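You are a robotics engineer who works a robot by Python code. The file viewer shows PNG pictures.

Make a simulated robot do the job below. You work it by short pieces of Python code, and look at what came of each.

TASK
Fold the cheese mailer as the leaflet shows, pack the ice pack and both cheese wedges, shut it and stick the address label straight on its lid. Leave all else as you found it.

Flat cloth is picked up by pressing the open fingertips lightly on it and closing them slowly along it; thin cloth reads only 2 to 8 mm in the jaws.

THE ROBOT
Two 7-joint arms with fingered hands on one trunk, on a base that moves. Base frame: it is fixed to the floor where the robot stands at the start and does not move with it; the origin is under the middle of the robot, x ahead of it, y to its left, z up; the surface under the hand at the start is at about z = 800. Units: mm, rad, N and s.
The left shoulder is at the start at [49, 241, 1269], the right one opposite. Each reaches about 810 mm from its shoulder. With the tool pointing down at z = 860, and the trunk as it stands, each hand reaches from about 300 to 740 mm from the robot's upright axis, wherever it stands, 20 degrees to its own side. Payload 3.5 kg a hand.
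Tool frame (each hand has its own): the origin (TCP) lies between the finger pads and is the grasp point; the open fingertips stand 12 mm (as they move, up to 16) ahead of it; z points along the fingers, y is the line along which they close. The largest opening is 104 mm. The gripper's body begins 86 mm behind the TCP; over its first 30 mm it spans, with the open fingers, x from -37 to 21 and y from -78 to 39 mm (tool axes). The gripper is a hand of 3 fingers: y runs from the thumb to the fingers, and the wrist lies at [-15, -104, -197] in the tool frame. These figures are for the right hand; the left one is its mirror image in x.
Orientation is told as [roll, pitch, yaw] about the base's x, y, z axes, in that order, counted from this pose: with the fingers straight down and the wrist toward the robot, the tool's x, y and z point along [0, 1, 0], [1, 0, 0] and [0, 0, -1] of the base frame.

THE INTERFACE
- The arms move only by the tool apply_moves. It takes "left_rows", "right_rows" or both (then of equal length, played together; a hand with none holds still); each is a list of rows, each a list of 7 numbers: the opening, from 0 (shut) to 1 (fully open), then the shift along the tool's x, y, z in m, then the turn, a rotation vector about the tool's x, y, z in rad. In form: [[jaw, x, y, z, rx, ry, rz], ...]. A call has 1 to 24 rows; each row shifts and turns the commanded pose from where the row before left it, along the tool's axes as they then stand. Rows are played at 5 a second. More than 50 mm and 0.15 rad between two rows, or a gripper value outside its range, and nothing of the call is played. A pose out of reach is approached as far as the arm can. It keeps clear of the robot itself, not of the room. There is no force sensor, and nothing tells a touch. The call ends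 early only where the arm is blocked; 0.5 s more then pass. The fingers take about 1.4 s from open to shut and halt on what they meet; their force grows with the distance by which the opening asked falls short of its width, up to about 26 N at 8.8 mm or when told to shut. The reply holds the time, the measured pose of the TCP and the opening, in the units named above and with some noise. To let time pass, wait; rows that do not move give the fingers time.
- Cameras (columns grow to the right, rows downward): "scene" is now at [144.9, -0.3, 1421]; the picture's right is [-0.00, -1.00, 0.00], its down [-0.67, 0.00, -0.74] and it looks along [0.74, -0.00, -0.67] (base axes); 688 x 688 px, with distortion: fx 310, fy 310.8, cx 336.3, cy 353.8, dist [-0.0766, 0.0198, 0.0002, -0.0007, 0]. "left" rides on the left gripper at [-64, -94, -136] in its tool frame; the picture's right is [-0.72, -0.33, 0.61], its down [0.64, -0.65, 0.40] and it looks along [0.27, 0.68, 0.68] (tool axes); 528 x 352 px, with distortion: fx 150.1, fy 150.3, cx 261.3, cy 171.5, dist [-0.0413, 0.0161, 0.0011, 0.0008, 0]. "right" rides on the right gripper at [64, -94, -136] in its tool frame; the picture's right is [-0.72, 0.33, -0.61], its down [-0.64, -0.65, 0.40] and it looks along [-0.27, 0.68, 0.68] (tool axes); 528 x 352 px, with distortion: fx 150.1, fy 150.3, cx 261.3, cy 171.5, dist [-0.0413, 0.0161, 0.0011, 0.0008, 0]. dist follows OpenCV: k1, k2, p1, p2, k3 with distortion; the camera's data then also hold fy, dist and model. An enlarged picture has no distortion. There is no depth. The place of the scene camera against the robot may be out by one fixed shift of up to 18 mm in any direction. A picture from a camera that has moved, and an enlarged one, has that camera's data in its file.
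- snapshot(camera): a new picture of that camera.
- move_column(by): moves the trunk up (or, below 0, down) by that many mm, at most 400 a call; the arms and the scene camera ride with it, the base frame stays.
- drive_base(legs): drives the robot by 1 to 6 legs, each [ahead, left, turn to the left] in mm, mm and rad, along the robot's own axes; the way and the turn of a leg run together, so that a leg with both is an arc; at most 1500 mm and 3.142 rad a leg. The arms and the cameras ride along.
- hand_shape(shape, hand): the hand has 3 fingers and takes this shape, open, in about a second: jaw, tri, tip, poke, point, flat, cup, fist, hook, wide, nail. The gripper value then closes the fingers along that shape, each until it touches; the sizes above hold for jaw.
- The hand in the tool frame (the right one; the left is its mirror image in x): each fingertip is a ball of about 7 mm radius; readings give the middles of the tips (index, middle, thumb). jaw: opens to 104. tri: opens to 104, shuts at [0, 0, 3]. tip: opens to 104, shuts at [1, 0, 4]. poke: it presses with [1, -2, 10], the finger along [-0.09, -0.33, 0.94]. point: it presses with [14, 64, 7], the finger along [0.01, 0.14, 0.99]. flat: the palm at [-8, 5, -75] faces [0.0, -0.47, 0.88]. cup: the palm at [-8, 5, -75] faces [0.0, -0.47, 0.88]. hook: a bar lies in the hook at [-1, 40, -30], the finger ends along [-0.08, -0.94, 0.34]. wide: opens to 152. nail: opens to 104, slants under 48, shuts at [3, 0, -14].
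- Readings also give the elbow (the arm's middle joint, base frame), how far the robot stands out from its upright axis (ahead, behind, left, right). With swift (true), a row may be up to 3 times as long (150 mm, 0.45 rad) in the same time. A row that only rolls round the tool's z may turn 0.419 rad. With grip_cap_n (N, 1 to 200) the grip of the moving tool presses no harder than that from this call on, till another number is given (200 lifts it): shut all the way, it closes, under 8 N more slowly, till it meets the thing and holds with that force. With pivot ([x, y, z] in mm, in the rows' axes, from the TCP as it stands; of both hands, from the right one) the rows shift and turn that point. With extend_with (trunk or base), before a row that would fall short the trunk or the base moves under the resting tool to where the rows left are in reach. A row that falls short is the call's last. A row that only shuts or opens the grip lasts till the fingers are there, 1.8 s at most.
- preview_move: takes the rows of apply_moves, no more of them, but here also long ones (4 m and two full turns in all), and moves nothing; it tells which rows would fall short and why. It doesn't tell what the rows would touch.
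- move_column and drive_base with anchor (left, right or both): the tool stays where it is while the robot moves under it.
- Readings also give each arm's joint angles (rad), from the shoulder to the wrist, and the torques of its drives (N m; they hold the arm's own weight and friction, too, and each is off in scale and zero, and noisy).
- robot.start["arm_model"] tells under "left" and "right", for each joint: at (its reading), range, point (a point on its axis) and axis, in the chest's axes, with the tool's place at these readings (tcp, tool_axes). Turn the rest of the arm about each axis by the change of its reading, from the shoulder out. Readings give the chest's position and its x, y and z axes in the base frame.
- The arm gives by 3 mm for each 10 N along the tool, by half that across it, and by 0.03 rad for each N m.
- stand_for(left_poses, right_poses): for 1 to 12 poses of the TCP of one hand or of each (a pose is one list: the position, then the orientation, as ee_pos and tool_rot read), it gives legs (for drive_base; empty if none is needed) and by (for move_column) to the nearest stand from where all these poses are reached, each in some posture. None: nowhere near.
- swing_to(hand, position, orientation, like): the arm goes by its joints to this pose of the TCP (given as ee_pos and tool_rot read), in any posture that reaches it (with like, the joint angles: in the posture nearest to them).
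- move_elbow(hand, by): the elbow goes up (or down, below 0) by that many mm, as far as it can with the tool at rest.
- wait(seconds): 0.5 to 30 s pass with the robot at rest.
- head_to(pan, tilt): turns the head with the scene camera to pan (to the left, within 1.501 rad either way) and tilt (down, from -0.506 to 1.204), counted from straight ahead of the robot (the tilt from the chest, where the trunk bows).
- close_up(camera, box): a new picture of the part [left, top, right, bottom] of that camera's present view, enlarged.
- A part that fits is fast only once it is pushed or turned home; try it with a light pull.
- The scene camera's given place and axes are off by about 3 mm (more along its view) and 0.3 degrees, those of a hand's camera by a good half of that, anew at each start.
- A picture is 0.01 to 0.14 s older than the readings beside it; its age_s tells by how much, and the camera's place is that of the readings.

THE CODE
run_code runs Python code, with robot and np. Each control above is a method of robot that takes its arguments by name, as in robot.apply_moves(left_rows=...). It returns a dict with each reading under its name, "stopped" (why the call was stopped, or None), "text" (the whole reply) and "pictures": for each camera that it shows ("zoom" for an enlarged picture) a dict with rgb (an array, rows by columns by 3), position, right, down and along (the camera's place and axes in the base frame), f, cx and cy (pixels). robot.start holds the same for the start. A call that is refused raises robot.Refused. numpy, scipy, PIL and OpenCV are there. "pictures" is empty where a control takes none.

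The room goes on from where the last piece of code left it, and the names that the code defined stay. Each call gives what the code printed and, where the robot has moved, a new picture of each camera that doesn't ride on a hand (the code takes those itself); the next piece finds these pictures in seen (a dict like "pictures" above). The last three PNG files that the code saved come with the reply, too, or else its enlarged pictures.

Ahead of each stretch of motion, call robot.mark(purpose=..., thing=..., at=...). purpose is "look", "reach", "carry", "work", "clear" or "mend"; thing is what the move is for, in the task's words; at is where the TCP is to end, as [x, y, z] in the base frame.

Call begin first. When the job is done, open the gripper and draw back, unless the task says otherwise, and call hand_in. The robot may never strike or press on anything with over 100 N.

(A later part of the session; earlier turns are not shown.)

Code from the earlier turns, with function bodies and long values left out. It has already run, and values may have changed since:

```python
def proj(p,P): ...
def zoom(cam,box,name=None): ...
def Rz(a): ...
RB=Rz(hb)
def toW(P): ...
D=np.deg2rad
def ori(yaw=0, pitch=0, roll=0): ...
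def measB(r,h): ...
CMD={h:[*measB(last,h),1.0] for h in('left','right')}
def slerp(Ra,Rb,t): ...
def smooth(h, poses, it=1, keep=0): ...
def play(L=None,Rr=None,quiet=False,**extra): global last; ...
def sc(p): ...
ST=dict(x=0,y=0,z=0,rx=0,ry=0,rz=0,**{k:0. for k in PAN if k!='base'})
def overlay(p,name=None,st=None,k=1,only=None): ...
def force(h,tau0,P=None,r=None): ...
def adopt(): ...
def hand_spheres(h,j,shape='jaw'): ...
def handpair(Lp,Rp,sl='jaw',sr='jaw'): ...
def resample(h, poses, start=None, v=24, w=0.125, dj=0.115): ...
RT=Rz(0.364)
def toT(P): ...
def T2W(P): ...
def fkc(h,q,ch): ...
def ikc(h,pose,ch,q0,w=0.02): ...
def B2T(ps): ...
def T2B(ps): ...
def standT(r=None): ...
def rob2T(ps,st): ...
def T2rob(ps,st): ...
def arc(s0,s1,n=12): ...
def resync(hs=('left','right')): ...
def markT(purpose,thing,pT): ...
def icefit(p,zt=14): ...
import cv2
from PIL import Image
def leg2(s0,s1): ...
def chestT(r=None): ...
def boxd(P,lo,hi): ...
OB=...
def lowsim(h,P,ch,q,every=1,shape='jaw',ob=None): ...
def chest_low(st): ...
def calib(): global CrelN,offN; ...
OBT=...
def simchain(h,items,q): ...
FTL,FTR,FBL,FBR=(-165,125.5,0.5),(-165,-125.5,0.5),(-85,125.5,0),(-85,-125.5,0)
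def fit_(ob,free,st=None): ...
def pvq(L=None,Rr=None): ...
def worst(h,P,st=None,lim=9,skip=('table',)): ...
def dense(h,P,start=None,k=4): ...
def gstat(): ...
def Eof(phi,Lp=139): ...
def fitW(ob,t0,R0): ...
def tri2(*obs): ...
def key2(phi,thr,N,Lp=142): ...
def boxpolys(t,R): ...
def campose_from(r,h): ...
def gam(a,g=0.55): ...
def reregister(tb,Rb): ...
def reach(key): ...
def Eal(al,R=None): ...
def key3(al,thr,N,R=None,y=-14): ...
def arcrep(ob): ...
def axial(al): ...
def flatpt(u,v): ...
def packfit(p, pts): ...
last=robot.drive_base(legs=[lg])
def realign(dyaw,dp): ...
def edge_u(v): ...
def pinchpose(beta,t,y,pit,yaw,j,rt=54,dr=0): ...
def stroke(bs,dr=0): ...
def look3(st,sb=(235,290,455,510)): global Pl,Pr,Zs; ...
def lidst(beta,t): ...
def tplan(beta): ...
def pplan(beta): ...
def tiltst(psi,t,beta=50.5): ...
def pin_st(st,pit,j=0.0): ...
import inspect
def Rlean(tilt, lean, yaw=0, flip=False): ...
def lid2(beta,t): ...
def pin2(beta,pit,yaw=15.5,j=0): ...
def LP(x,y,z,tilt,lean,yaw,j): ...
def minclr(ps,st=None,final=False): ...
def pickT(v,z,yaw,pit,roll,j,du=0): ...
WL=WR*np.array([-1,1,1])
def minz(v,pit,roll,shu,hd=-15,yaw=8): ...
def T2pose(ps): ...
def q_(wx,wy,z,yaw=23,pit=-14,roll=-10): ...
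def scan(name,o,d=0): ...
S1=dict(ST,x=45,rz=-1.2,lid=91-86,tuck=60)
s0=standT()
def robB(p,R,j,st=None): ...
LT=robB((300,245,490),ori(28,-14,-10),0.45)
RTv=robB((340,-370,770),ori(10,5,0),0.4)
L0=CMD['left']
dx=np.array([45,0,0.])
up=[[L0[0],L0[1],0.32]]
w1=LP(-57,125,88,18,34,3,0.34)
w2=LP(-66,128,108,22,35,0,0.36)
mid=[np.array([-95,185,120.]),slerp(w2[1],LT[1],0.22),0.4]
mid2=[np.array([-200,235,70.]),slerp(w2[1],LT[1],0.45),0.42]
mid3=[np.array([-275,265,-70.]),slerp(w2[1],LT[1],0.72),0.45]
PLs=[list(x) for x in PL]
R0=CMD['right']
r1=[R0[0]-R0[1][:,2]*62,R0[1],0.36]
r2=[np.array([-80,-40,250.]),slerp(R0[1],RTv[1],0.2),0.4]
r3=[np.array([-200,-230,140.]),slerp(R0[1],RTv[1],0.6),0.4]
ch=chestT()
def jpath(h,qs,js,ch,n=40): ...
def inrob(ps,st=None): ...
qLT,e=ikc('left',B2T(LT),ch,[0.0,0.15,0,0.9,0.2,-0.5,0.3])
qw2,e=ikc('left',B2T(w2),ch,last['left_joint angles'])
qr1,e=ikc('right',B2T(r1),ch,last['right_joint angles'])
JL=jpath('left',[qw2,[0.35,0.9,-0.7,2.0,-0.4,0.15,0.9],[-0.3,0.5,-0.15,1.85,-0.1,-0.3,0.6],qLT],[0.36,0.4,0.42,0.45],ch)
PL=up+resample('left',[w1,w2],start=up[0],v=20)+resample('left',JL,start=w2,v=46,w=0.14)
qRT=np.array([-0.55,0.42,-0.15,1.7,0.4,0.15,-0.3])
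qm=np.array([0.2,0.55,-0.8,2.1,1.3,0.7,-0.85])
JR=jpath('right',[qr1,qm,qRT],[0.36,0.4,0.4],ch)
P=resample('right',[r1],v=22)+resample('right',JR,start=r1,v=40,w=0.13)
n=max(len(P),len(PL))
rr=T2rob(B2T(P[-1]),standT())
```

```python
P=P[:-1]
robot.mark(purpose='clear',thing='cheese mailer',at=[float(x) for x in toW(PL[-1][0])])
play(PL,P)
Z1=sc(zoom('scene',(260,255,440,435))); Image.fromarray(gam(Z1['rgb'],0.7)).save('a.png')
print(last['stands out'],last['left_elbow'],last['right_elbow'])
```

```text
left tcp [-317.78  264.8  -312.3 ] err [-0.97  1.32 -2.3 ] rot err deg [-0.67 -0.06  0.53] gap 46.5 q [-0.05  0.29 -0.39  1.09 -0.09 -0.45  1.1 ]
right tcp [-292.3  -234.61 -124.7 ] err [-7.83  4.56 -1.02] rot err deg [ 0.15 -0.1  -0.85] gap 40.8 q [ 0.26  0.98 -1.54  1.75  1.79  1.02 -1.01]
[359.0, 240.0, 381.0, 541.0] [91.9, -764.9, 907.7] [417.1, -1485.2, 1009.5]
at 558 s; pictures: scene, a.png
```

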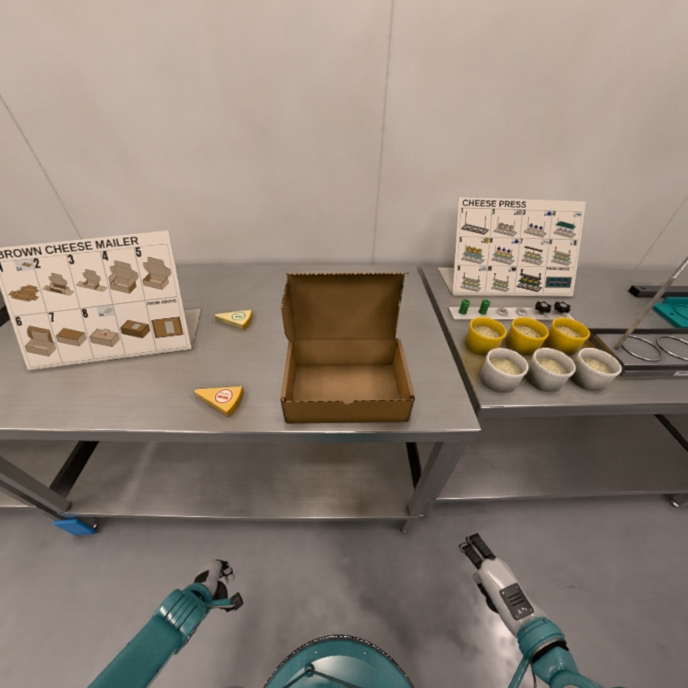

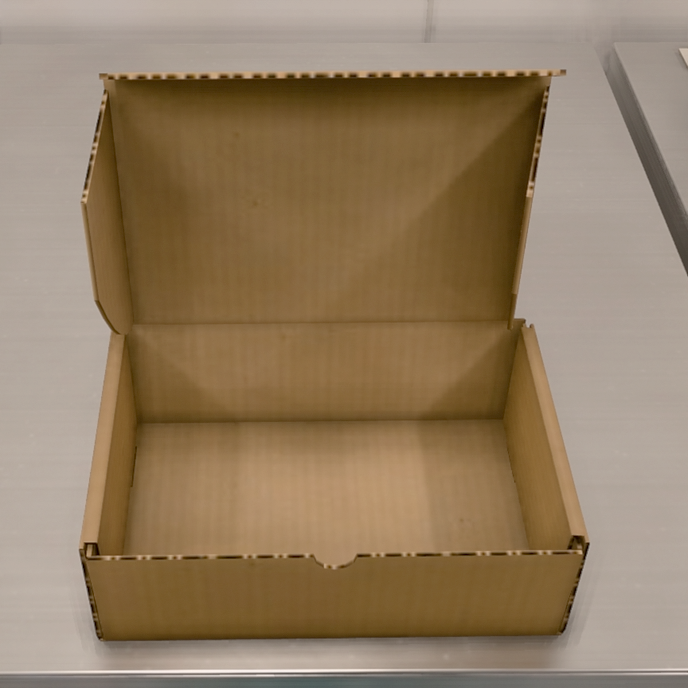

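```python
ob=[((Z1,87,557),'front',FTL),((Z1,582,551),'front',FTR),((Z1,104,640),'front',FBL),((Z1,559,634),'front',FBR),
    ((Z1,104,74),'tuck',(392,113,0)),((Z1,565,70),'tuck',(392,-113,0)),((Z1,131,324),'lid',(167,117,3)),((Z1,512,320),'lid',(167,-117,3)),
    ((Z1,84,198),'wingL',(300,190,0)),((Z1,96,301),'wingL',(239,190,0)),((Z1,529,196),'wingR',(300,-190,0)),((Z1,516,293),'wingR',(239,-190,0))]
S1=dict(ST,x=40,lid=5,tuck=60); fit_(ob,['x','y','rz','lid','tuck','wingL','wingR','back'],S1); overlay(Z1,'a.png',st=S1)
Z2=sc(zoom('scene',(35,475,135,575))); Image.fromarray(gam(Z2['rgb'],0.7)).save('b.png')
```

```text
{'x': 29.4, 'y': 7.6, 'rz': 1.8, 'lid': -0.2, 'tuck': 64.8, 'wingL': 85.8, 'wingR': 105.5, 'back': 87.5} res [0.67 0.46 0.99 1.68 3.51 2.35 1.33 0.17 0.99 1.15 1.29 0.51]
at 558 s; pictures: a.png, b.png
```

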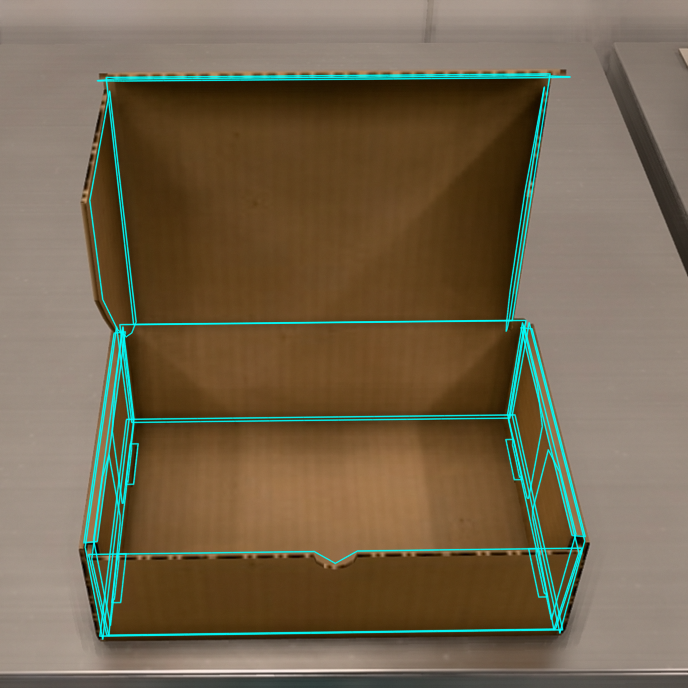

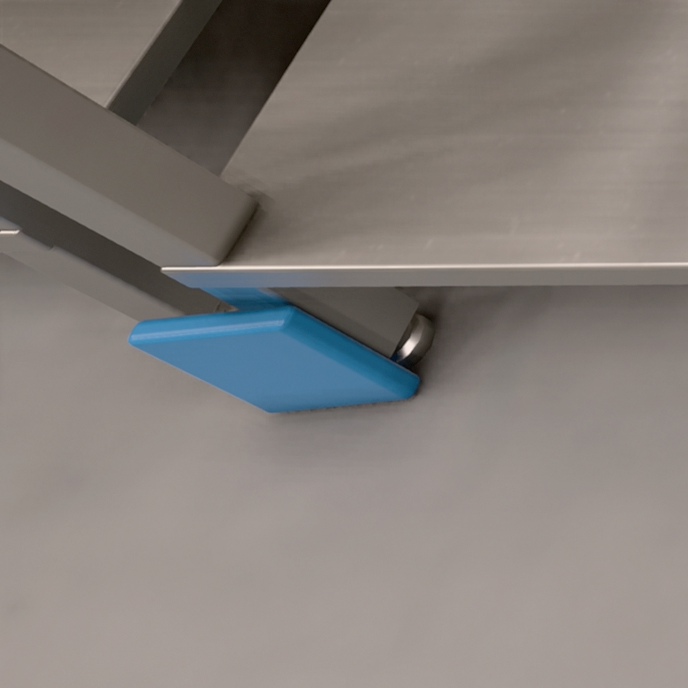

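```python
ST.update({k:float(v) for k,v in S1.items()}); adopt(); print('box',np.round(toT(toW(np.zeros(3))),1))
s0=standT(); SA=(-470,-101,-20.)
markT('mend','ice pack (fetch it from the floor)',pickT(17,114,8,-14,-10,0.4)[0])
last=robot.drive_base(legs=[leg2(s0,SA)]); print(last['stopped'],np.round(standT(),1)); resync()
last=robot.move_column(by=-296); print(last['stopped'],last['trunk travel left (down, up)']); resync(); gstat()
c=chestT(); print(np.round(c[0]+[0,0,800]), np.round(standT(),1)); print('L',np.round(B2T(CMD['left'])[0]+[0,0,800]),'R',np.round(B2T(CMD['right'])[0]+[0,0,800]),last['stands out'])
Pl=robot.snapshot(camera='left')['pictures']['left']; Image.fromarray(cv2.resize(Pl['rgb'],None,fx=2,fy=2,interpolation=cv2.INTER_CUBIC)).save('a.png')
```

```text
box [  122.9 -1050.3     0. ]
None [-455.4  -94.9  -21. ]
None [0.0, 754.0]
left [[-6.2, 29.7, 5.2], [10.8, 30.5, 3.4], [0.0, -30.4, 1.1]] 46.5 err [0. 0. 0.] [0. 0. 0.] [-0.06  0.11 -0.04  1.31 -0.04 -0.32  0.7 ]
right [[5.7, 26.5, 4.1], [-10.9, 28.0, 3.5], [0.1, -27.8, 2.6]] 40.8 err [0. 0. 0.] [0. 0. 0.] [-0.17  0.89 -0.86  1.78  1.31  0.91 -0.95]
[-298. -156.  906.] [-455.3  -94.7  -21. ]
L [-91.  33. 193.] R [-252. -441.  382.] [358.0, 240.0, 323.0, 538.0]
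at 567 s; pictures: scene, a.png
```

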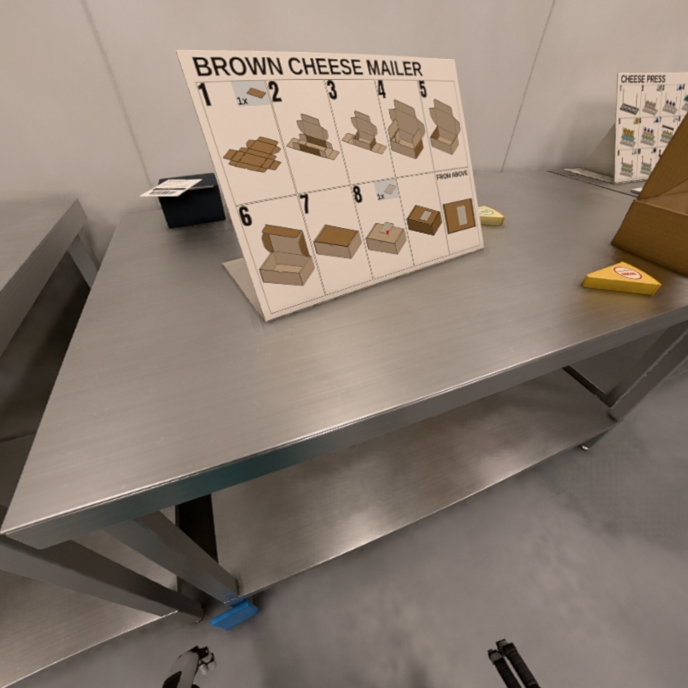

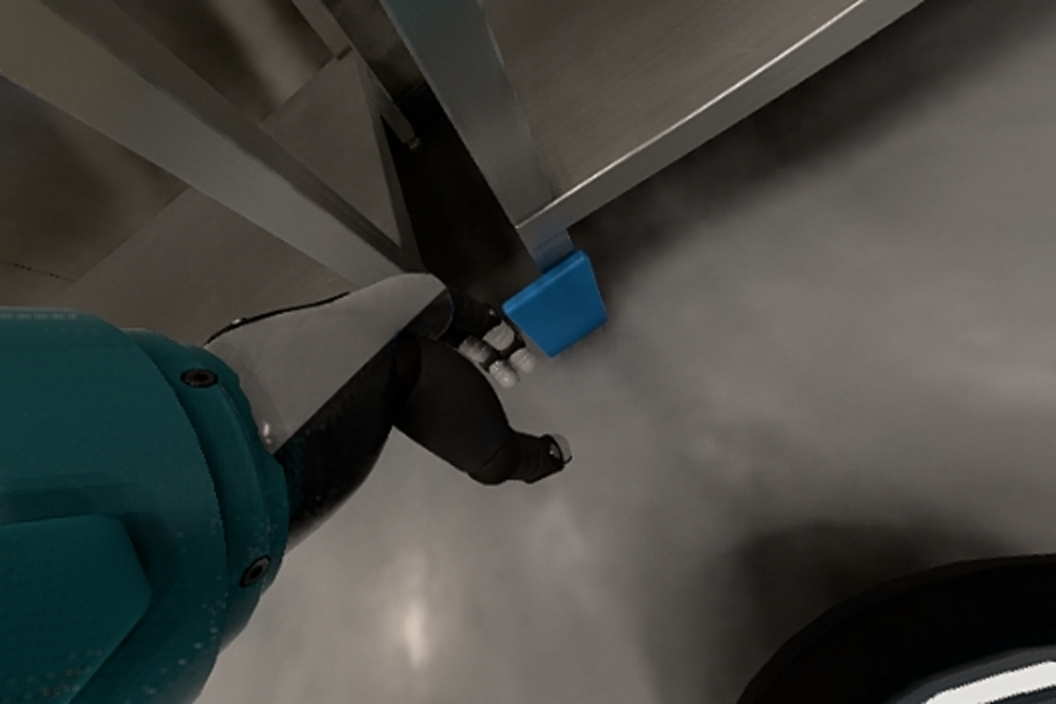

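```python
def boxedges(c,R,hs):
    import itertools
    V=np.array(list(itertools.product((-1,1),repeat=3)))*hs; E=[(i,j) for i in range(8) for j in range(i) if np.sum(V[i]!=V[j])==1]
    return [(c+R@V[i],c+R@V[j]) for i,j in E]
def drawE(p,E,name,g=0.7,col=(255,255,0),im=None):
    im=gam(p['rgb'],g).copy() if im is None else im
    for a,b in E:
        W=np.array([T2W(x) for x in np.linspace(a,b,10)]); v=W-p['position']; ok=v@p['along']>20; uv=proj(p,W)
        for i in range(9):
            if ok[i] and ok[i+1] and np.abs(uv[i:i+2]).max()<5000: cv2.line(im,tuple(np.round(uv[i]*16).astype(int).tolist()),tuple(np.round(uv[i+1]*16).astype(int).tolist()),col,1,cv2.LINE_AA,4)
    if name: Image.fromarray(im).save(name)
    return im
HS=np.array([7,44,69.]); pc=np.array([24.1,-2.85,69-800.]); pR=Rz(D(5.2))
def obE(*ns): return sum([boxedges((np.array(OB[n][0])+np.array(OB[n][1]))/2,np.eye(3),(np.array(OB[n][1])-np.array(OB[n][0]))/2) for n in ns],[])
Za=zoom('left',(215,90,335,190)); Zb=sc(zoom('scene',(170,550,290,670)))
im=drawE(Za,boxedges(pc,pR,HS),None,0.55); drawE(Za,obE('leg','nleg'),'a.png',im=im,col=(0,255,0))
im=drawE(Zb,boxedges(pc,pR,HS),None,0.6); drawE(Zb,obE('leg','nleg'),'b.png',im=im,col=(0,255,0))
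Zc=zoom('scene',(230,150,490,320)); Image.fromarray(Zc['rgb']).save('c.png')
```

```text
at 567 s; pictures: a.png, b.png, c.png
```

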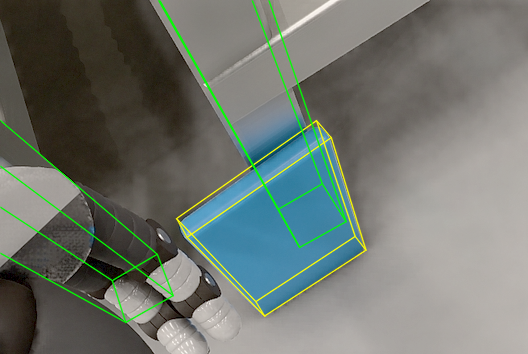

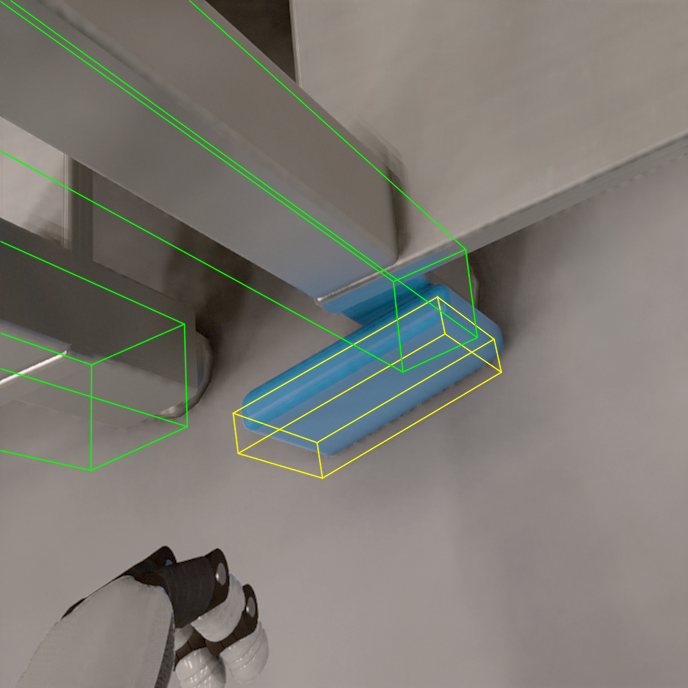

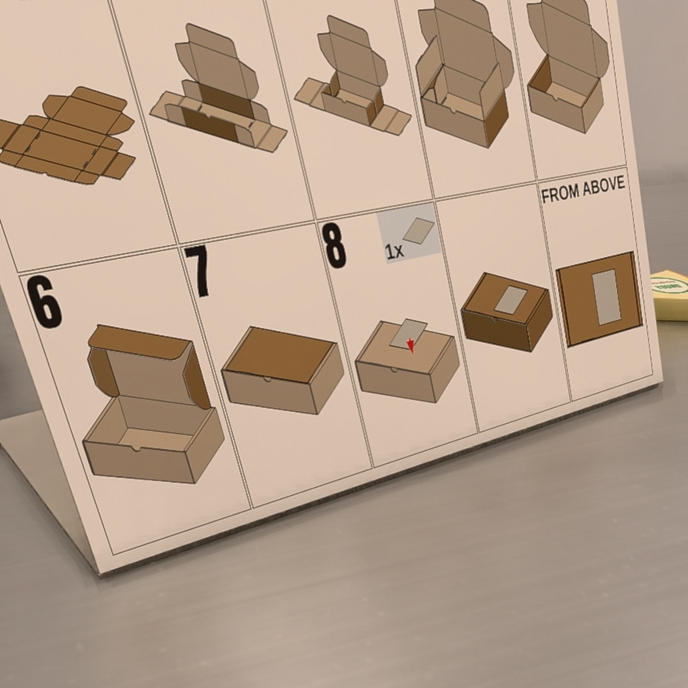

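```python
s0=standT(); SB=(s0[0]+90,s0[1]-10,s0[2])
Lr=T2rob(B2T(CMD['left']),s0); Rr_=T2rob(B2T(CMD['right']),s0)
_=lowsim('left',[rob2T(Lr,SB)],chest_low(SB),last['left_joint angles']); _=lowsim('right',[rob2T(Rr_,SB)],chest_low(SB),last['right_joint angles'])
markT('mend','ice pack (fetch it from the floor)',rob2T(Lr,SB)[0])
last=robot.drive_base(legs=[leg2(s0,SB)]); print(last['stopped'],np.round(standT(),1)); resync()
print('L',np.round(B2T(CMD['left'])[0]+[0,0,800],1))
Za=zoom('left',(195,110,345,210)); im=drawE(Za,boxedges(pc,pR,HS),None,0.55); drawE(Za,obE('leg','nleg'),'a.png',im=im,col=(0,255,0))
Image.fromarray(gam(Za['rgb'],0.55)).save('b.png')
```

```text
0 [-0.06  0.11 -0.04  1.31 -0.04 -0.33  0.7 ] 0.0 el [-218.  131.  626.] {'leg': ('itip', 20), 'shelf': ('itip', 19), 'nleg': ('palm', 16), 'nshelf': ('middle', 39)}
0 [-0.17  0.89 -0.86  1.79  1.3   0.91 -0.95] 0.0 el [-461. -563.  722.] {}
None [-366.6 -104.9  -20.9]
L [ -1.3  23.  193. ]
at 569 s; pictures: scene, a.png, b.png
```

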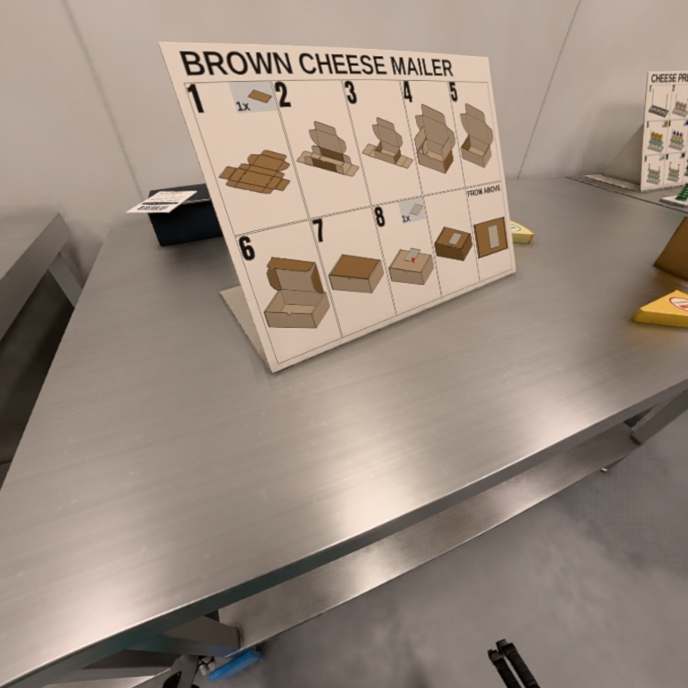

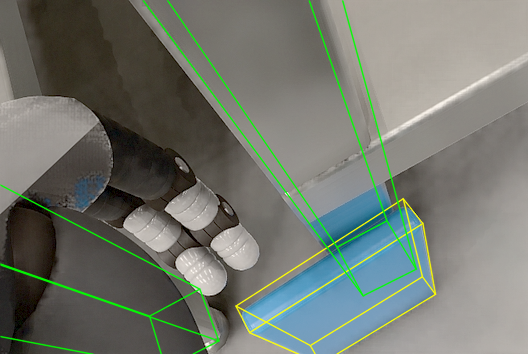

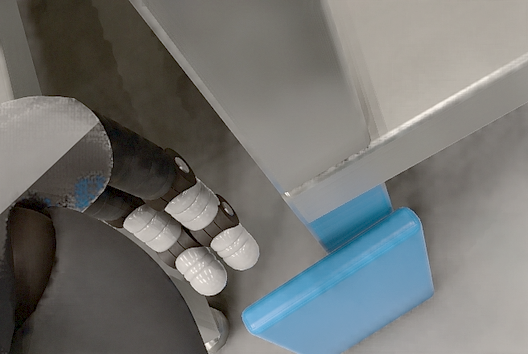

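```python
chl=chestT(); qL=np.array(last['left_joint angles'])
for pit,roll in ((-14,-10),(-10,-8),(-6,-6)):
    for z in (116,110,104,98):
        way=[T2B(pickT(18,165,8,pit,roll,0.45,-3)),T2B(pickT(15,z,8,pit,roll,0.42,-1))]
        PL=resample('left',way,v=20); print(pit,z,pvq(PL,None)[:110])
```

```text
-14 116 every row is in reach
-14 110 every row is in reach
-14 104 every row is in reach
-14 98 left hand would fall short: row 6 (row 6: the arm is stretched; short by 5.0 mm and 0.0 rad; no clear posture 
-10 116 every row is in reach
-10 110 every row is in reach
-10 104 every row is in reach
-10 98 left hand would fall short: row 5 (row 5: the arm is stretched; short by 6.0 mm and 0.0 rad; no clear posture 
-6 116 every row is in reach
-6 110 every row is in reach
-6 104 left hand would fall short: row 5 (row 5: joint 7 at its end (1 is at the shoulder); short by 4.0 mm and 0.0 r
-6 98 left hand would fall short: row 5 (row 5: joint 7 at its end (1 is at the shoulder); short by 9.0 mm and 0.0 r
at 569 s; pictures: scene
```

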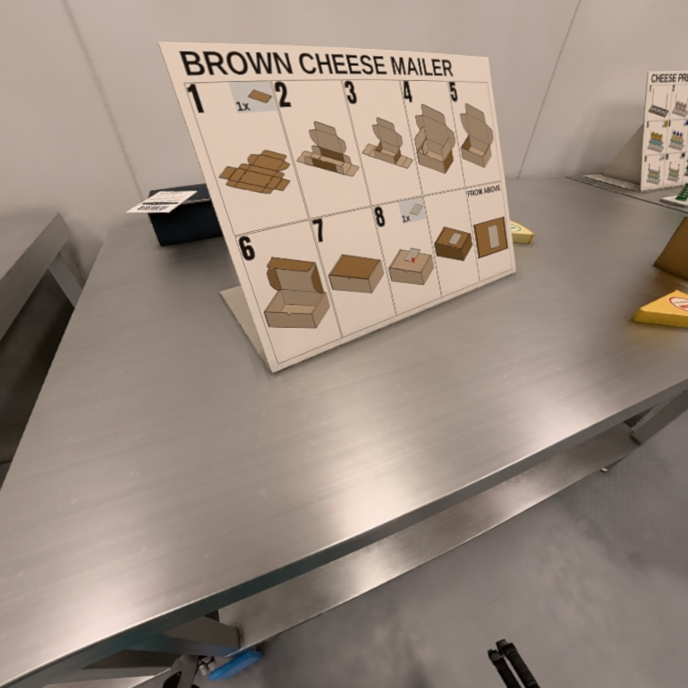

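```python
GP=pickT(15,108,7,-7,-7,0.36,0)
way=[T2B(pickT(19,168,7,-9,-8,0.45,-3)),T2B(pickT(16,135,7,-7,-7,0.42,-1)),T2B(GP)]
PL=smooth('left',resample('left',way,v=15),1,keep=2); print(len(PL),pvq(PL,None))
_=lowsim('left',[B2T(x) for x in PL],chl,qL,every=2)
def packclr(ps,c=None,R=None):
    c=pc if c is None else c; R=pR if R is None else R
    S_,N_=hand_spheres('left',ps[2]); C=(ps[0]+S_[:,:3]@ps[1].T-c)@R; d=boxd(C,-HS,HS)-S_[:,3]; k=d.argmin(); return str(N_[k]),round(float(d[k]),1)
print([packclr(B2T(x)) for x in PL])
markT('reach','ice pack',GP[0]); play(PL,None,quiet=True); gstat()
Za=zoom('left',(215,150,335,230)); im=drawE(Za,boxedges(pc,pR,HS),None,0.55); drawE(Za,obE('leg'),'a.png',im=im,col=(0,255,0))
pm,Rm=measB(last,'left'); mT=B2T([pm,Rm,0]); print(np.round((np.array(last['left_fingertips'])@mT[1].T+mT[0]-pc)@pR,1))
Pl=zoom('left',(180,120,390,260)); Image.fromarray(gam(Pl['rgb'],0.55)).save('b.png')
```

```text
7 every row is in reach
0 [-0.02  0.06  0.    1.24 -0.12 -0.26  0.68] 0.0 el [-213.  113.  621.] {'leg': ('itip', 17), 'shelf': ('itip', 17), 'nleg': ('palm', 18), 'nshelf': ('middle', 40)}
2 [ 0.07 -0.04  0.13  1.06 -0.26 -0.13  0.64] 0.0 el [-198.   80.  610.] {'leg': ('itip', 15), 'shelf': ('index', 17), 'nleg': ('palm', 23), 'nshelf': ('palm', 36)}
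4 [ 0.2  -0.1   0.3   0.8  -0.34  0.04  0.55] 0.0 el [-169.   53.  601.] {'leg': ('itip', 13), 'shelf': ('index', 15), 'nleg': ('palm', 26), 'nshelf': ('palm', 28)}
6 [ 0.44 -0.05  0.5   0.3  -0.31  0.31  0.34] 0.2 el [-96.  47. 594.] {'top': ('upper', 51), 'leg': ('itip', 11), 'shelf': ('palm', 15), 'ntop': ('upper', 63), 'nleg': ('palm', 27), 'nshelf': ('palm', 27)}
[('mtip', 27.5), ('mtip', 22.4), ('mtip', 17.2), ('mtip', 13.5), ('mtip', 13.4), ('thumb', 10.9), ('thumb', 6.7)]
left [[-5.8, 26.1, 4.2], [10.8, 25.6, 4.4], [-0.1, -27.9, 2.9]] 37.5 err [-0.5 -0.5 -0.8] [ 0.2  0.1 -0.2] [ 0.44 -0.06  0.56  0.32 -0.4   0.3   0.37]
right [[5.7, 26.5, 4.1], [-10.9, 28.0, 3.5], [0.1, -27.8, 2.6]] 40.8 err [-1.  -1.7 -1.3] [0. 0. 0.] [-0.16  0.89 -0.87  1.78  1.31  0.91 -0.95]
[[ 25.5  12.   34.8]
 [ 24.5  28.4  32.8]
 [-28.1  17.   42.1]]
at 571 s; pictures: scene, a.png, b.png
```

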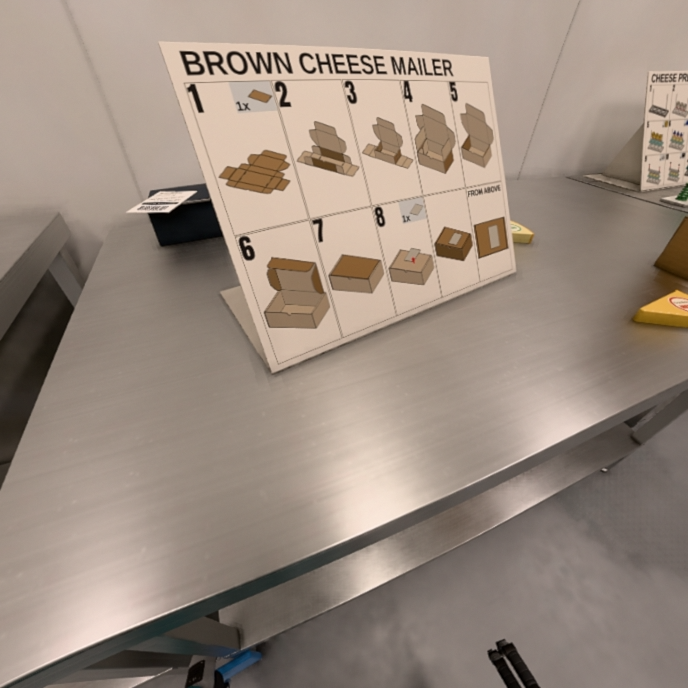

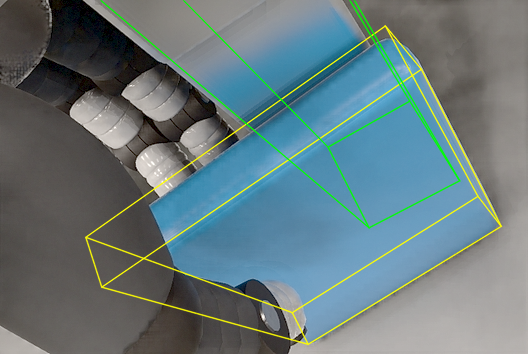

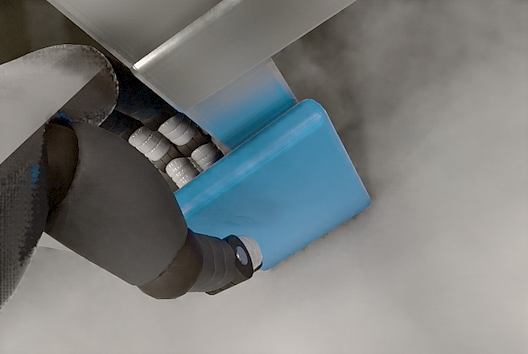

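```python
c0=CMD['left']; du=RB.T@RT@np.array([0.5,0,0])
play([[c0[0]+du,c0[1],0.26],[c0[0]+du,c0[1],0.18],[c0[0]+du,c0[1],0.0]],None,quiet=True,grip_cap_n=200); gstat()
tauL=np.array(last['left_joint torques'])
Zg0=zoom('left',(230,140,350,220)); Image.fromarray(gam(Zg0['rgb'],0.55)).save('a.png')
```

```text
left [[-6.6, 11.6, 2.4], [9.8, 13.6, 3.4], [-0.5, -11.1, 2.1]] 15.1 err [-0.8 -0.1 -0.6] [ 0.2  0.1 -0.3] [ 0.44 -0.06  0.55  0.32 -0.4   0.3   0.38]
right [[5.7, 26.5, 4.1], [-10.9, 28.0, 3.5], [0.1, -27.8, 2.6]] 40.8 err [-1.2 -1.8 -1.2] [0. 0. 0.] [-0.16  0.89 -0.87  1.78  1.31  0.91 -0.95]
at 573 s; pictures: scene, a.png
```

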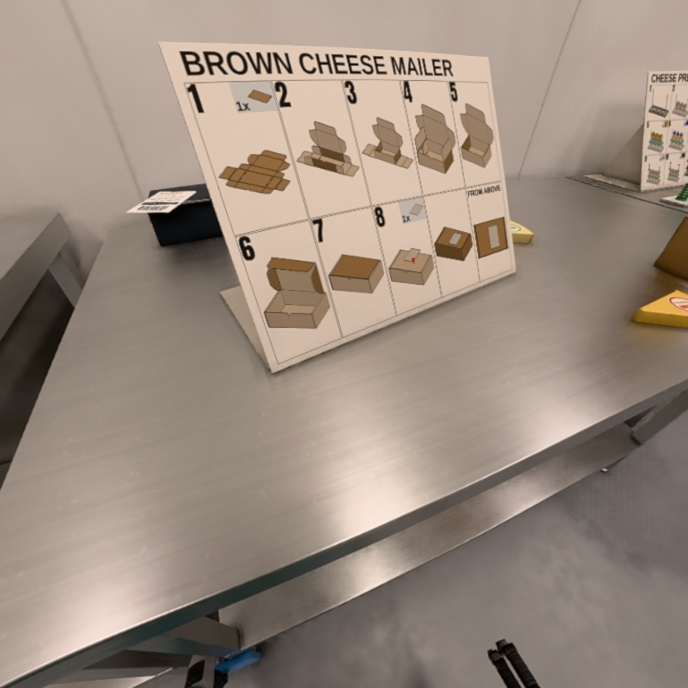

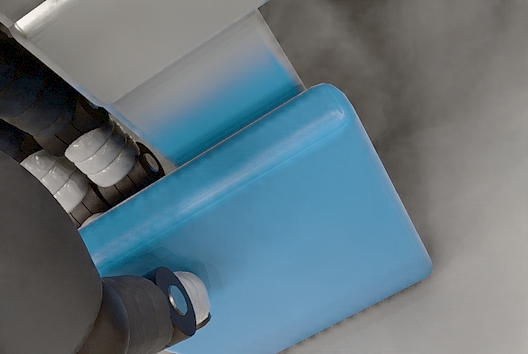

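```python
cT=B2T(CMD['left'])
PL=[T2B([cT[0]+np.array(d,float),cT[1],0.0]) for d in [(-2,0,4),(-7,0,11),(-14,0,19),(-21,0,26),(-25,0,30)]]
markT('carry','ice pack',B2T(PL[-1])[0]); play(PL,None,quiet=True); gstat()
Zg1=zoom('left',(230,140,350,220))
def bluemask(p):
    a=p['rgb'].astype(float); return (a[...,2]>1.5*a[...,0]+8)&(a[...,2]>40)
def cmpz(a,b,name):
    im=gam(b['rgb'],0.55).copy(); m=bluemask(a).astype(np.uint8); cs,_=cv2.findContours(m,cv2.RETR_EXTERNAL,cv2.CHAIN_APPROX_NONE)
    cv2.drawContours(im,[max(cs,key=cv2.contourArea)],-1,(255,255,0),1); Image.fromarray(im).save(name)
cmpz(Zg0,Zg1,'a.png'); print(force('left',tauL)[0].round(1))
```

```text
left [[-5.7, 13.0, 3.1], [11.2, 12.6, 3.4], [-1.8, -10.7, 0.8]] 14.2 err [ 0.4 -0.3 -0.3] [ 0.2  0.2 -0.3] [ 0.17  0.21 -0.5   0.86  1.83  0.38 -0.86]
right [[5.7, 26.5, 4.1], [-10.9, 28.0, 3.5], [0.1, -27.8, 2.6]] 40.8 err [-1.1 -1.7 -1.3] [0. 0. 0.] [-0.16  0.89 -0.87  1.78  1.31  0.91 -0.95]
[-3.3  1.9 10.3]
at 577 s; pictures: scene, a.png
```

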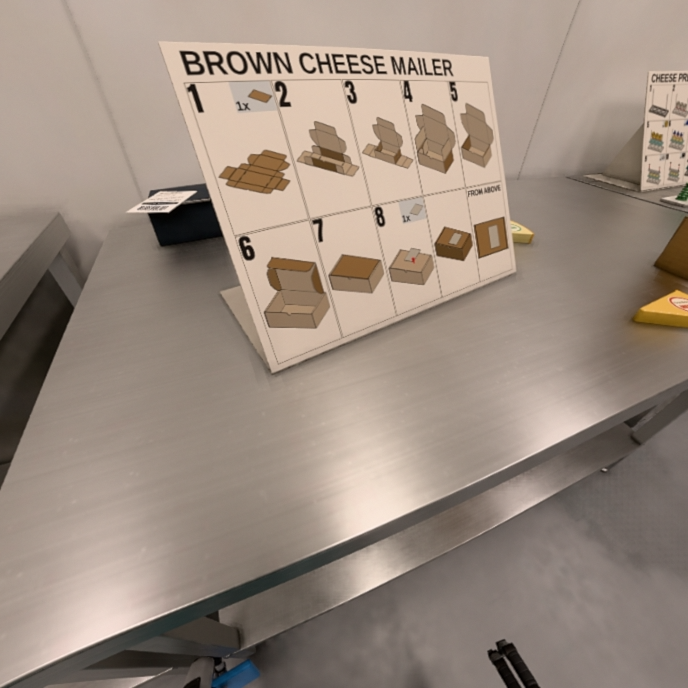

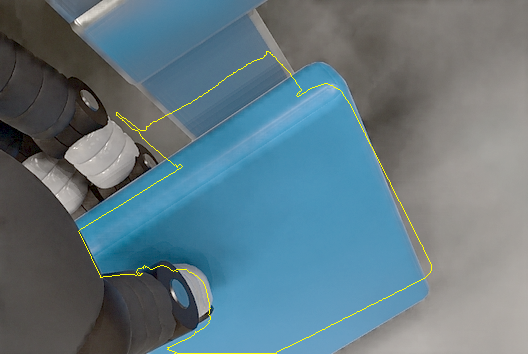

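```python
last=robot.wait(seconds=2.0)
Zg2=zoom('left',(230,140,350,220)); cmpz(Zg1,Zg2,'a.png'); gstat()
Pr=robot.snapshot(camera='right')['pictures']['right']; Image.fromarray(cv2.resize(gam(Pr['rgb'],0.7),None,fx=2,fy=2,interpolation=cv2.INTER_CUBIC)).save('b.png')
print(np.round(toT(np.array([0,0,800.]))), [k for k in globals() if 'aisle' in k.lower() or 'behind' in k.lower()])
```

```text
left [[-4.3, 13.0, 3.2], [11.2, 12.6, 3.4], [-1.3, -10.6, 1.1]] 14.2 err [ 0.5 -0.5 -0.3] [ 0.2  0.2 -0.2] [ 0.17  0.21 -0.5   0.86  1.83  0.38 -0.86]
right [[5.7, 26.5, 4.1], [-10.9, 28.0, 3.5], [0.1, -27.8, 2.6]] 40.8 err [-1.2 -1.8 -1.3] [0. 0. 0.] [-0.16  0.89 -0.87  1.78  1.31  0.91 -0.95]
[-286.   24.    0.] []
at 579 s; pictures: scene, a.png, b.png
```

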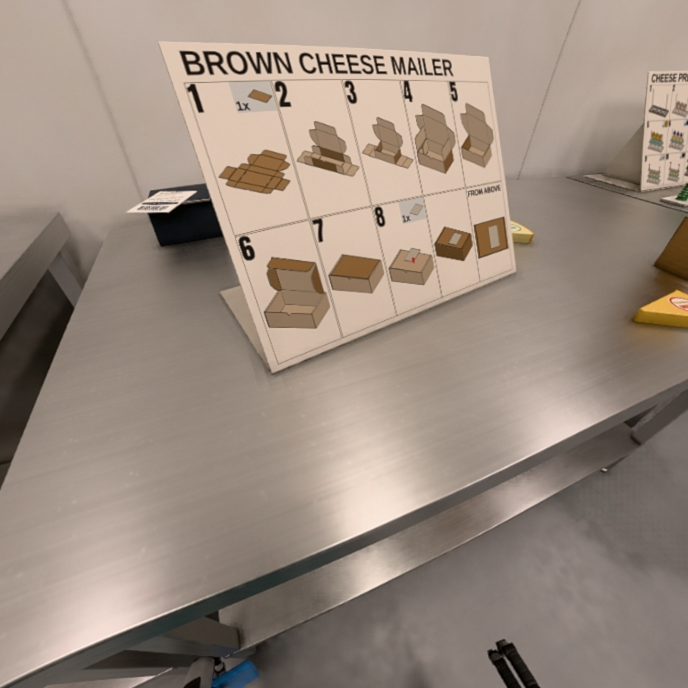

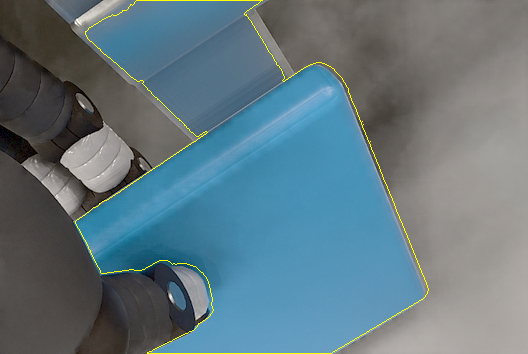

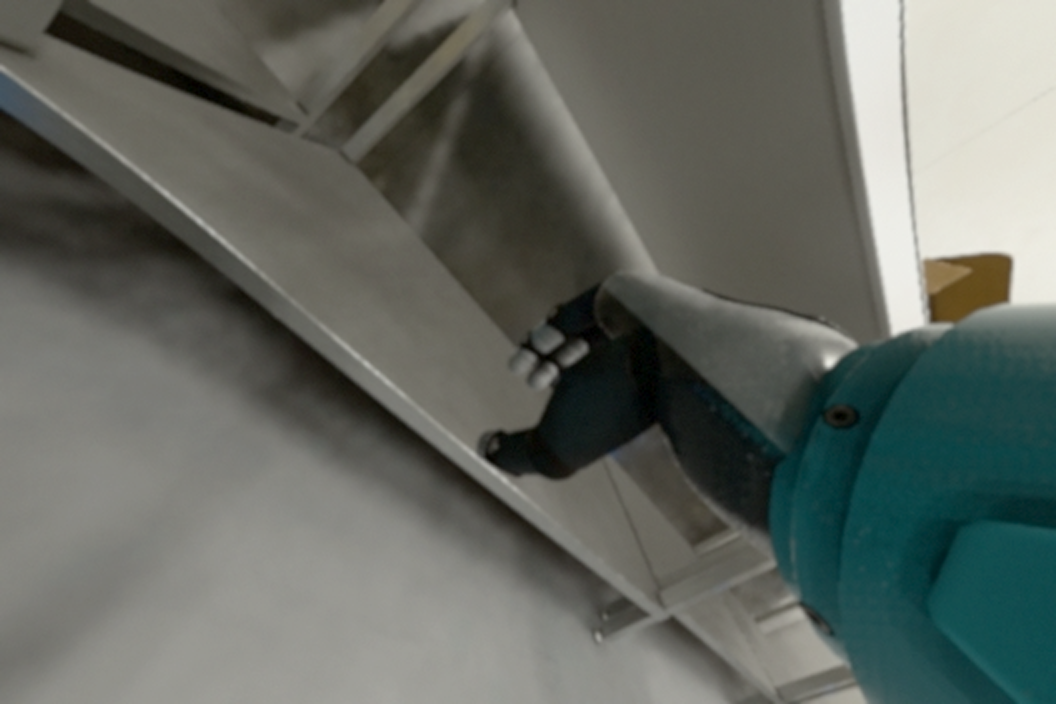

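```python
s0=standT(); S2=(-535,-175,0.)
Lr=T2rob(B2T(CMD['left']),s0); Rr_=T2rob(B2T(CMD['right']),s0)
for st in list(arc(s0,S2))[:4]:
    print(np.round(st)); _=lowsim('left',[rob2T(Lr,st)],chest_low(st),last['left_joint angles'])
markT('carry','ice pack',rob2T(Lr,S2)[0])
last=robot.drive_base(legs=[leg2(s0,S2)]); print(last['stopped'],np.round(standT(),1)); resync(); gstat()
Zg3=zoom('left',(230,140,350,220)); cmpz(Zg2,Zg3,'a.png')
Zg4=zoom('left',(220,140,370,240)); Image.fromarray(gam(Zg4['rgb'],0.6)).save('b.png'); print(inrob(CMD['left']))
```

```text
[-366. -105.  -21.]
0 [ 0.17  0.21 -0.5   0.87  1.84  0.38 -0.87] 0.0 el [-155.  125.  606.] {'leg': ('index', 14), 'shelf': ('index', 13), 'nleg': ('palm', 32), 'nshelf': ('palm', 33)}
[-381. -108.  -19.]
0 [ 0.17  0.21 -0.5   0.87  1.84  0.38 -0.87] 0.0 el [-177.  128.  606.] {'leg': ('index', 27), 'shelf': ('index', 27), 'nleg': ('palm', 37), 'nshelf': ('palm', 37)}
[-396. -112.  -17.]
0 [ 0.17  0.21 -0.5   0.87  1.84  0.38 -0.87] 0.0 el [-199.  130.  606.] {'leg': ('index', 43), 'shelf': ('index', 43), 'nleg': ('palm', 51), 'nshelf': ('palm', 51)}
[-411. -117.  -16.]
0 [ 0.17  0.21 -0.5   0.87  1.84  0.38 -0.87] 0.0 el [-221.  132.  606.] {'leg': ('index', 62), 'shelf': ('index', 61), 'nleg': ('middle', 66), 'nshelf': ('middle', 66)}
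None [-536.6 -174.4   -0.2]
left [[-4.3, 13.0, 3.2], [11.2, 12.6, 3.4], [-0.4, -10.2, 2.0]] 13.4 err [0. 0. 0.] [0. 0. 0.] [ 0.17  0.21 -0.5   0.86  1.83  0.38 -0.86]
right [[5.7, 26.5, 4.1], [-10.9, 28.0, 3.5], [0.1, -27.8, 2.6]] 40.8 err [0. 0. 0.] [0. 0. 0.] [-0.16  0.89 -0.87  1.78  1.31  0.91 -0.95]
[300. 241. 141.]
at 581 s; pictures: scene, a.png, b.png
```

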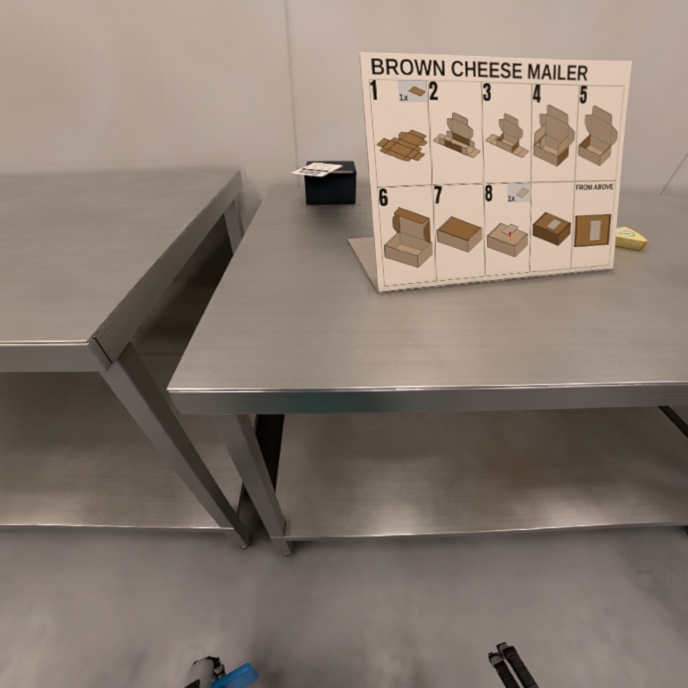

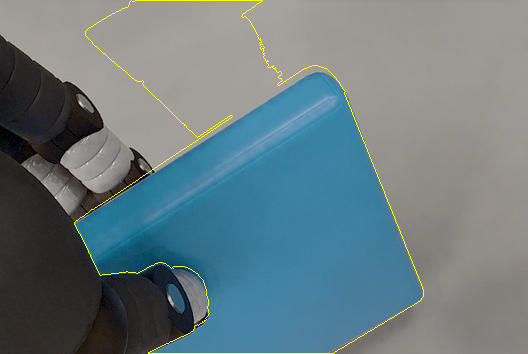

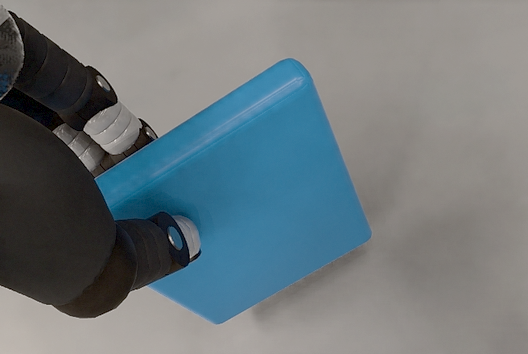

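```python
chl=chestT(); qL=np.array(last['left_joint angles']); s0=standT()
def fromwrist(w,R,j=0.0,st=None): return robB(np.array(w,float)-R@WL,R,j,st)
A1=fromwrist((195,280,480),ori(0,42,0)); qA,e=ikc('left',B2T(A1),chl,[-0.1,0.2,-0.1,1.4,0.1,0.5,0.1]); print(np.round(qA,2),e,inrob(A1))
JL=jpath('left',[qL,qA],[0,0],chl); JL[-1]=A1
PL=smooth('left',resample('left',JL,v=26,w=0.085),1); print(len(PL),pvq(PL,None))
def packend(ps): return inrob([ps[0]+ps[1]@np.array([-15,0,115.]),ps[1],0])
print([packend(x).tolist() for x in PL[::3]], packend(PL[-1]))
_=lowsim('left',[B2T(x) for x in PL],chl,qL,every=3)
rr=T2rob(B2T(A1),s0); simchain('left',[('low',rr[0]+[0,0,800],rr[1],1),('n',rr[0]+[0,0,800+297],rr[1],0)],qA)
```

```text
[-0.33  0.11  0.03  1.74  0.1   0.46  0.02] 0.0 [404. 265. 403.]
12 every row is in reach
[[324.0, 201.0, 45.0], [389.0, 198.0, 107.0], [440.0, 214.0, 184.0], [471.0, 236.0, 266.0]] [481. 250. 318.]
0 [ 0.14  0.23 -0.53  0.95  1.74  0.42 -0.78] 0.0 el [-424.  119.  609.] {}
3 [ 0.07  0.32 -0.59  1.17  1.54  0.57 -0.62] 0.0 el [-443.  144.  621.] {}
6 [-0.01  0.43 -0.6   1.39  1.4   0.71 -0.61] 0.0 el [-459.  174.  638.] {}
9 [-0.11  0.55 -0.58  1.6   1.28  0.81 -0.68] 0.0 el [-473.  209.  664.] {}
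11 [-0.18  0.65 -0.55  1.74  1.22  0.85 -0.76] 0.0 el [-480.  235.  686.] {}
low [-0.32  0.11  0.03  1.74  0.1   0.45  0.02] 0 el [-11. 275. 669.]
n [-0.36  0.12  0.02  1.62  0.1   0.25  0.02] 0 el [-45. 275. 921.]
at 581 s; pictures: scene
```

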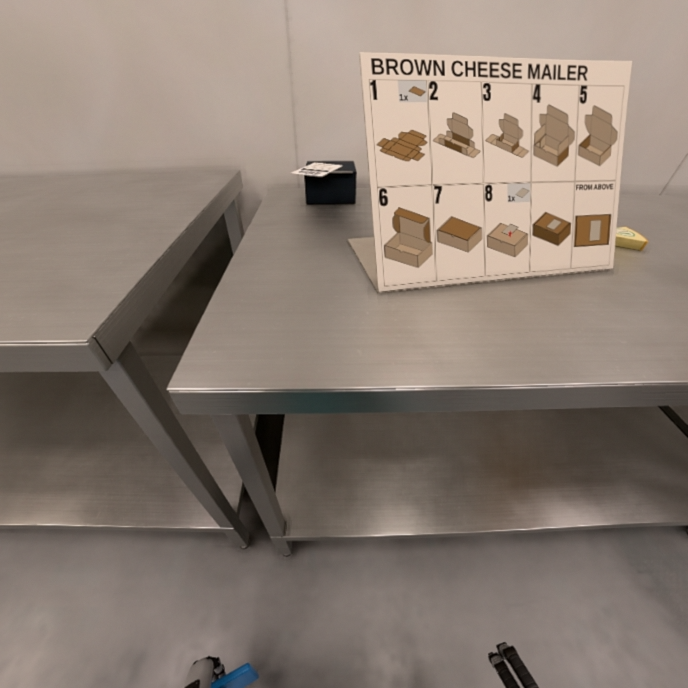

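```python
markT('carry','ice pack',B2T(A1)[0]+[0,0,297])
play(PL,None,quiet=True); gstat()
Zg5=zoom('left',(220,140,370,240))
assert last['left_finger_gap']>9
last=robot.move_column(by=297); print(last['stopped'],last['trunk travel left (down, up)']); resync(); calib(); gstat()
Zg6=zoom('left',(220,140,370,240)); cmpz(Zg4,Zg6,'a.png'); print(inrob(CMD['left']),inrob(CMD['right']),np.round(standT(),1))
```

```text
left [[-5.6, 12.3, 3.2], [11.9, 14.0, 3.6], [2.5, -10.4, 0.7]] 13.1 err [0.3 0.8 1.6] [-0.2 -0.1  0.2] [-0.18  0.64 -0.55  1.74  1.22  0.85 -0.76]
right [[5.7, 26.5, 4.1], [-10.9, 28.0, 3.5], [0.1, -27.8, 2.6]] 40.8 err [-0.5 -0.1 -0.1] [0. 0. 0.] [-0.16  0.89 -0.87  1.78  1.31  0.91 -0.95]
None [-297.0, 457.0]
left [[-5.6, 12.3, 3.2], [12.5, 13.8, 3.2], [0.3, -9.7, 1.7]] 13.5 err [0. 0. 0.] [0. 0. 0.] [-0.34  0.31 -0.19  1.61  0.88  0.36 -0.6 ]
right [[5.7, 26.5, 4.1], [-10.9, 28.0, 3.5], [0.1, -27.8, 2.6]] 40.8 err [0. 0. 0.] [0. 0. 0.] [-0.48  0.6  -0.38  1.74  1.14  0.34 -0.89]
[404. 265. 701.] [ 314. -251.  677.] [-537.2 -174.7   -0.2]
at 589 s; pictures: scene, a.png
```

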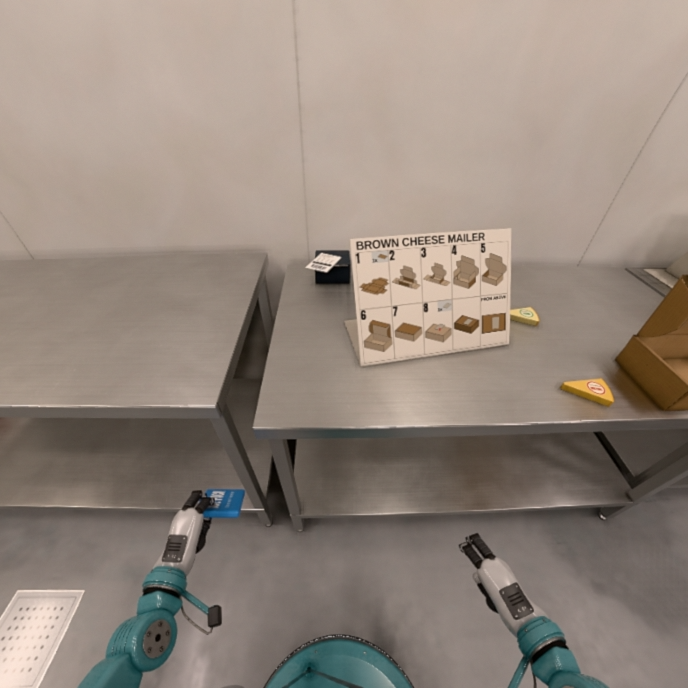

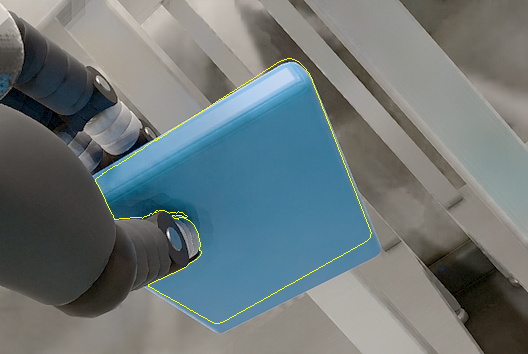

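```python
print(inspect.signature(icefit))
Zs=sc(zoom('scene',(170,470,260,560))); Image.fromarray(gam(Zs['rgb'],0.8)).save('a.png')
Zh=zoom('left',(225,145,360,245)); Image.fromarray(gam(Zh['rgb'],0.8)).save('b.png')
qL=np.array(last['left_joint angles']); ch=chestT()
Wb=fromwrist((230,270,900),ori(0,75,0))
for su,sv in ((-290,-1030),(-330,-1030),(-370,-1030),(-330,-1080)):
    st=(su,sv,0); seq=[Wb]
    for p,pit in (((-70,80,175),52),((0,80,80),50),((-25,80,45),10)):
        r=T2rob(B2T([np.array(p,float),ori(0,pit,0),0]),st); seq.append(robB(r[0]+[0,0,800],r[1],0))
    print(st,inrob(seq[2]),pvq(seq,None)[:200])
```

```text
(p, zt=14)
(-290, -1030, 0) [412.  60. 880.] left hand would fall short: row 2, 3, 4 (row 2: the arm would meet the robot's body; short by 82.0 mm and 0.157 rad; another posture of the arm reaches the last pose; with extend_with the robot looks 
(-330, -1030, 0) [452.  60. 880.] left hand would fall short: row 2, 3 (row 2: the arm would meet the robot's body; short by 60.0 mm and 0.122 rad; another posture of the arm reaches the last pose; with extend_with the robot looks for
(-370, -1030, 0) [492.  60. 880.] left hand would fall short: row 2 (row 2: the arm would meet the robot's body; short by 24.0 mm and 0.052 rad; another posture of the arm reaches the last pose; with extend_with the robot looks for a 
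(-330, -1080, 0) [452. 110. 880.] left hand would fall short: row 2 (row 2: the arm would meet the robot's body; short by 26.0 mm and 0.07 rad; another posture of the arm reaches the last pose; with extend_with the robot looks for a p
at 589 s; pictures: scene, a.png, b.png
```

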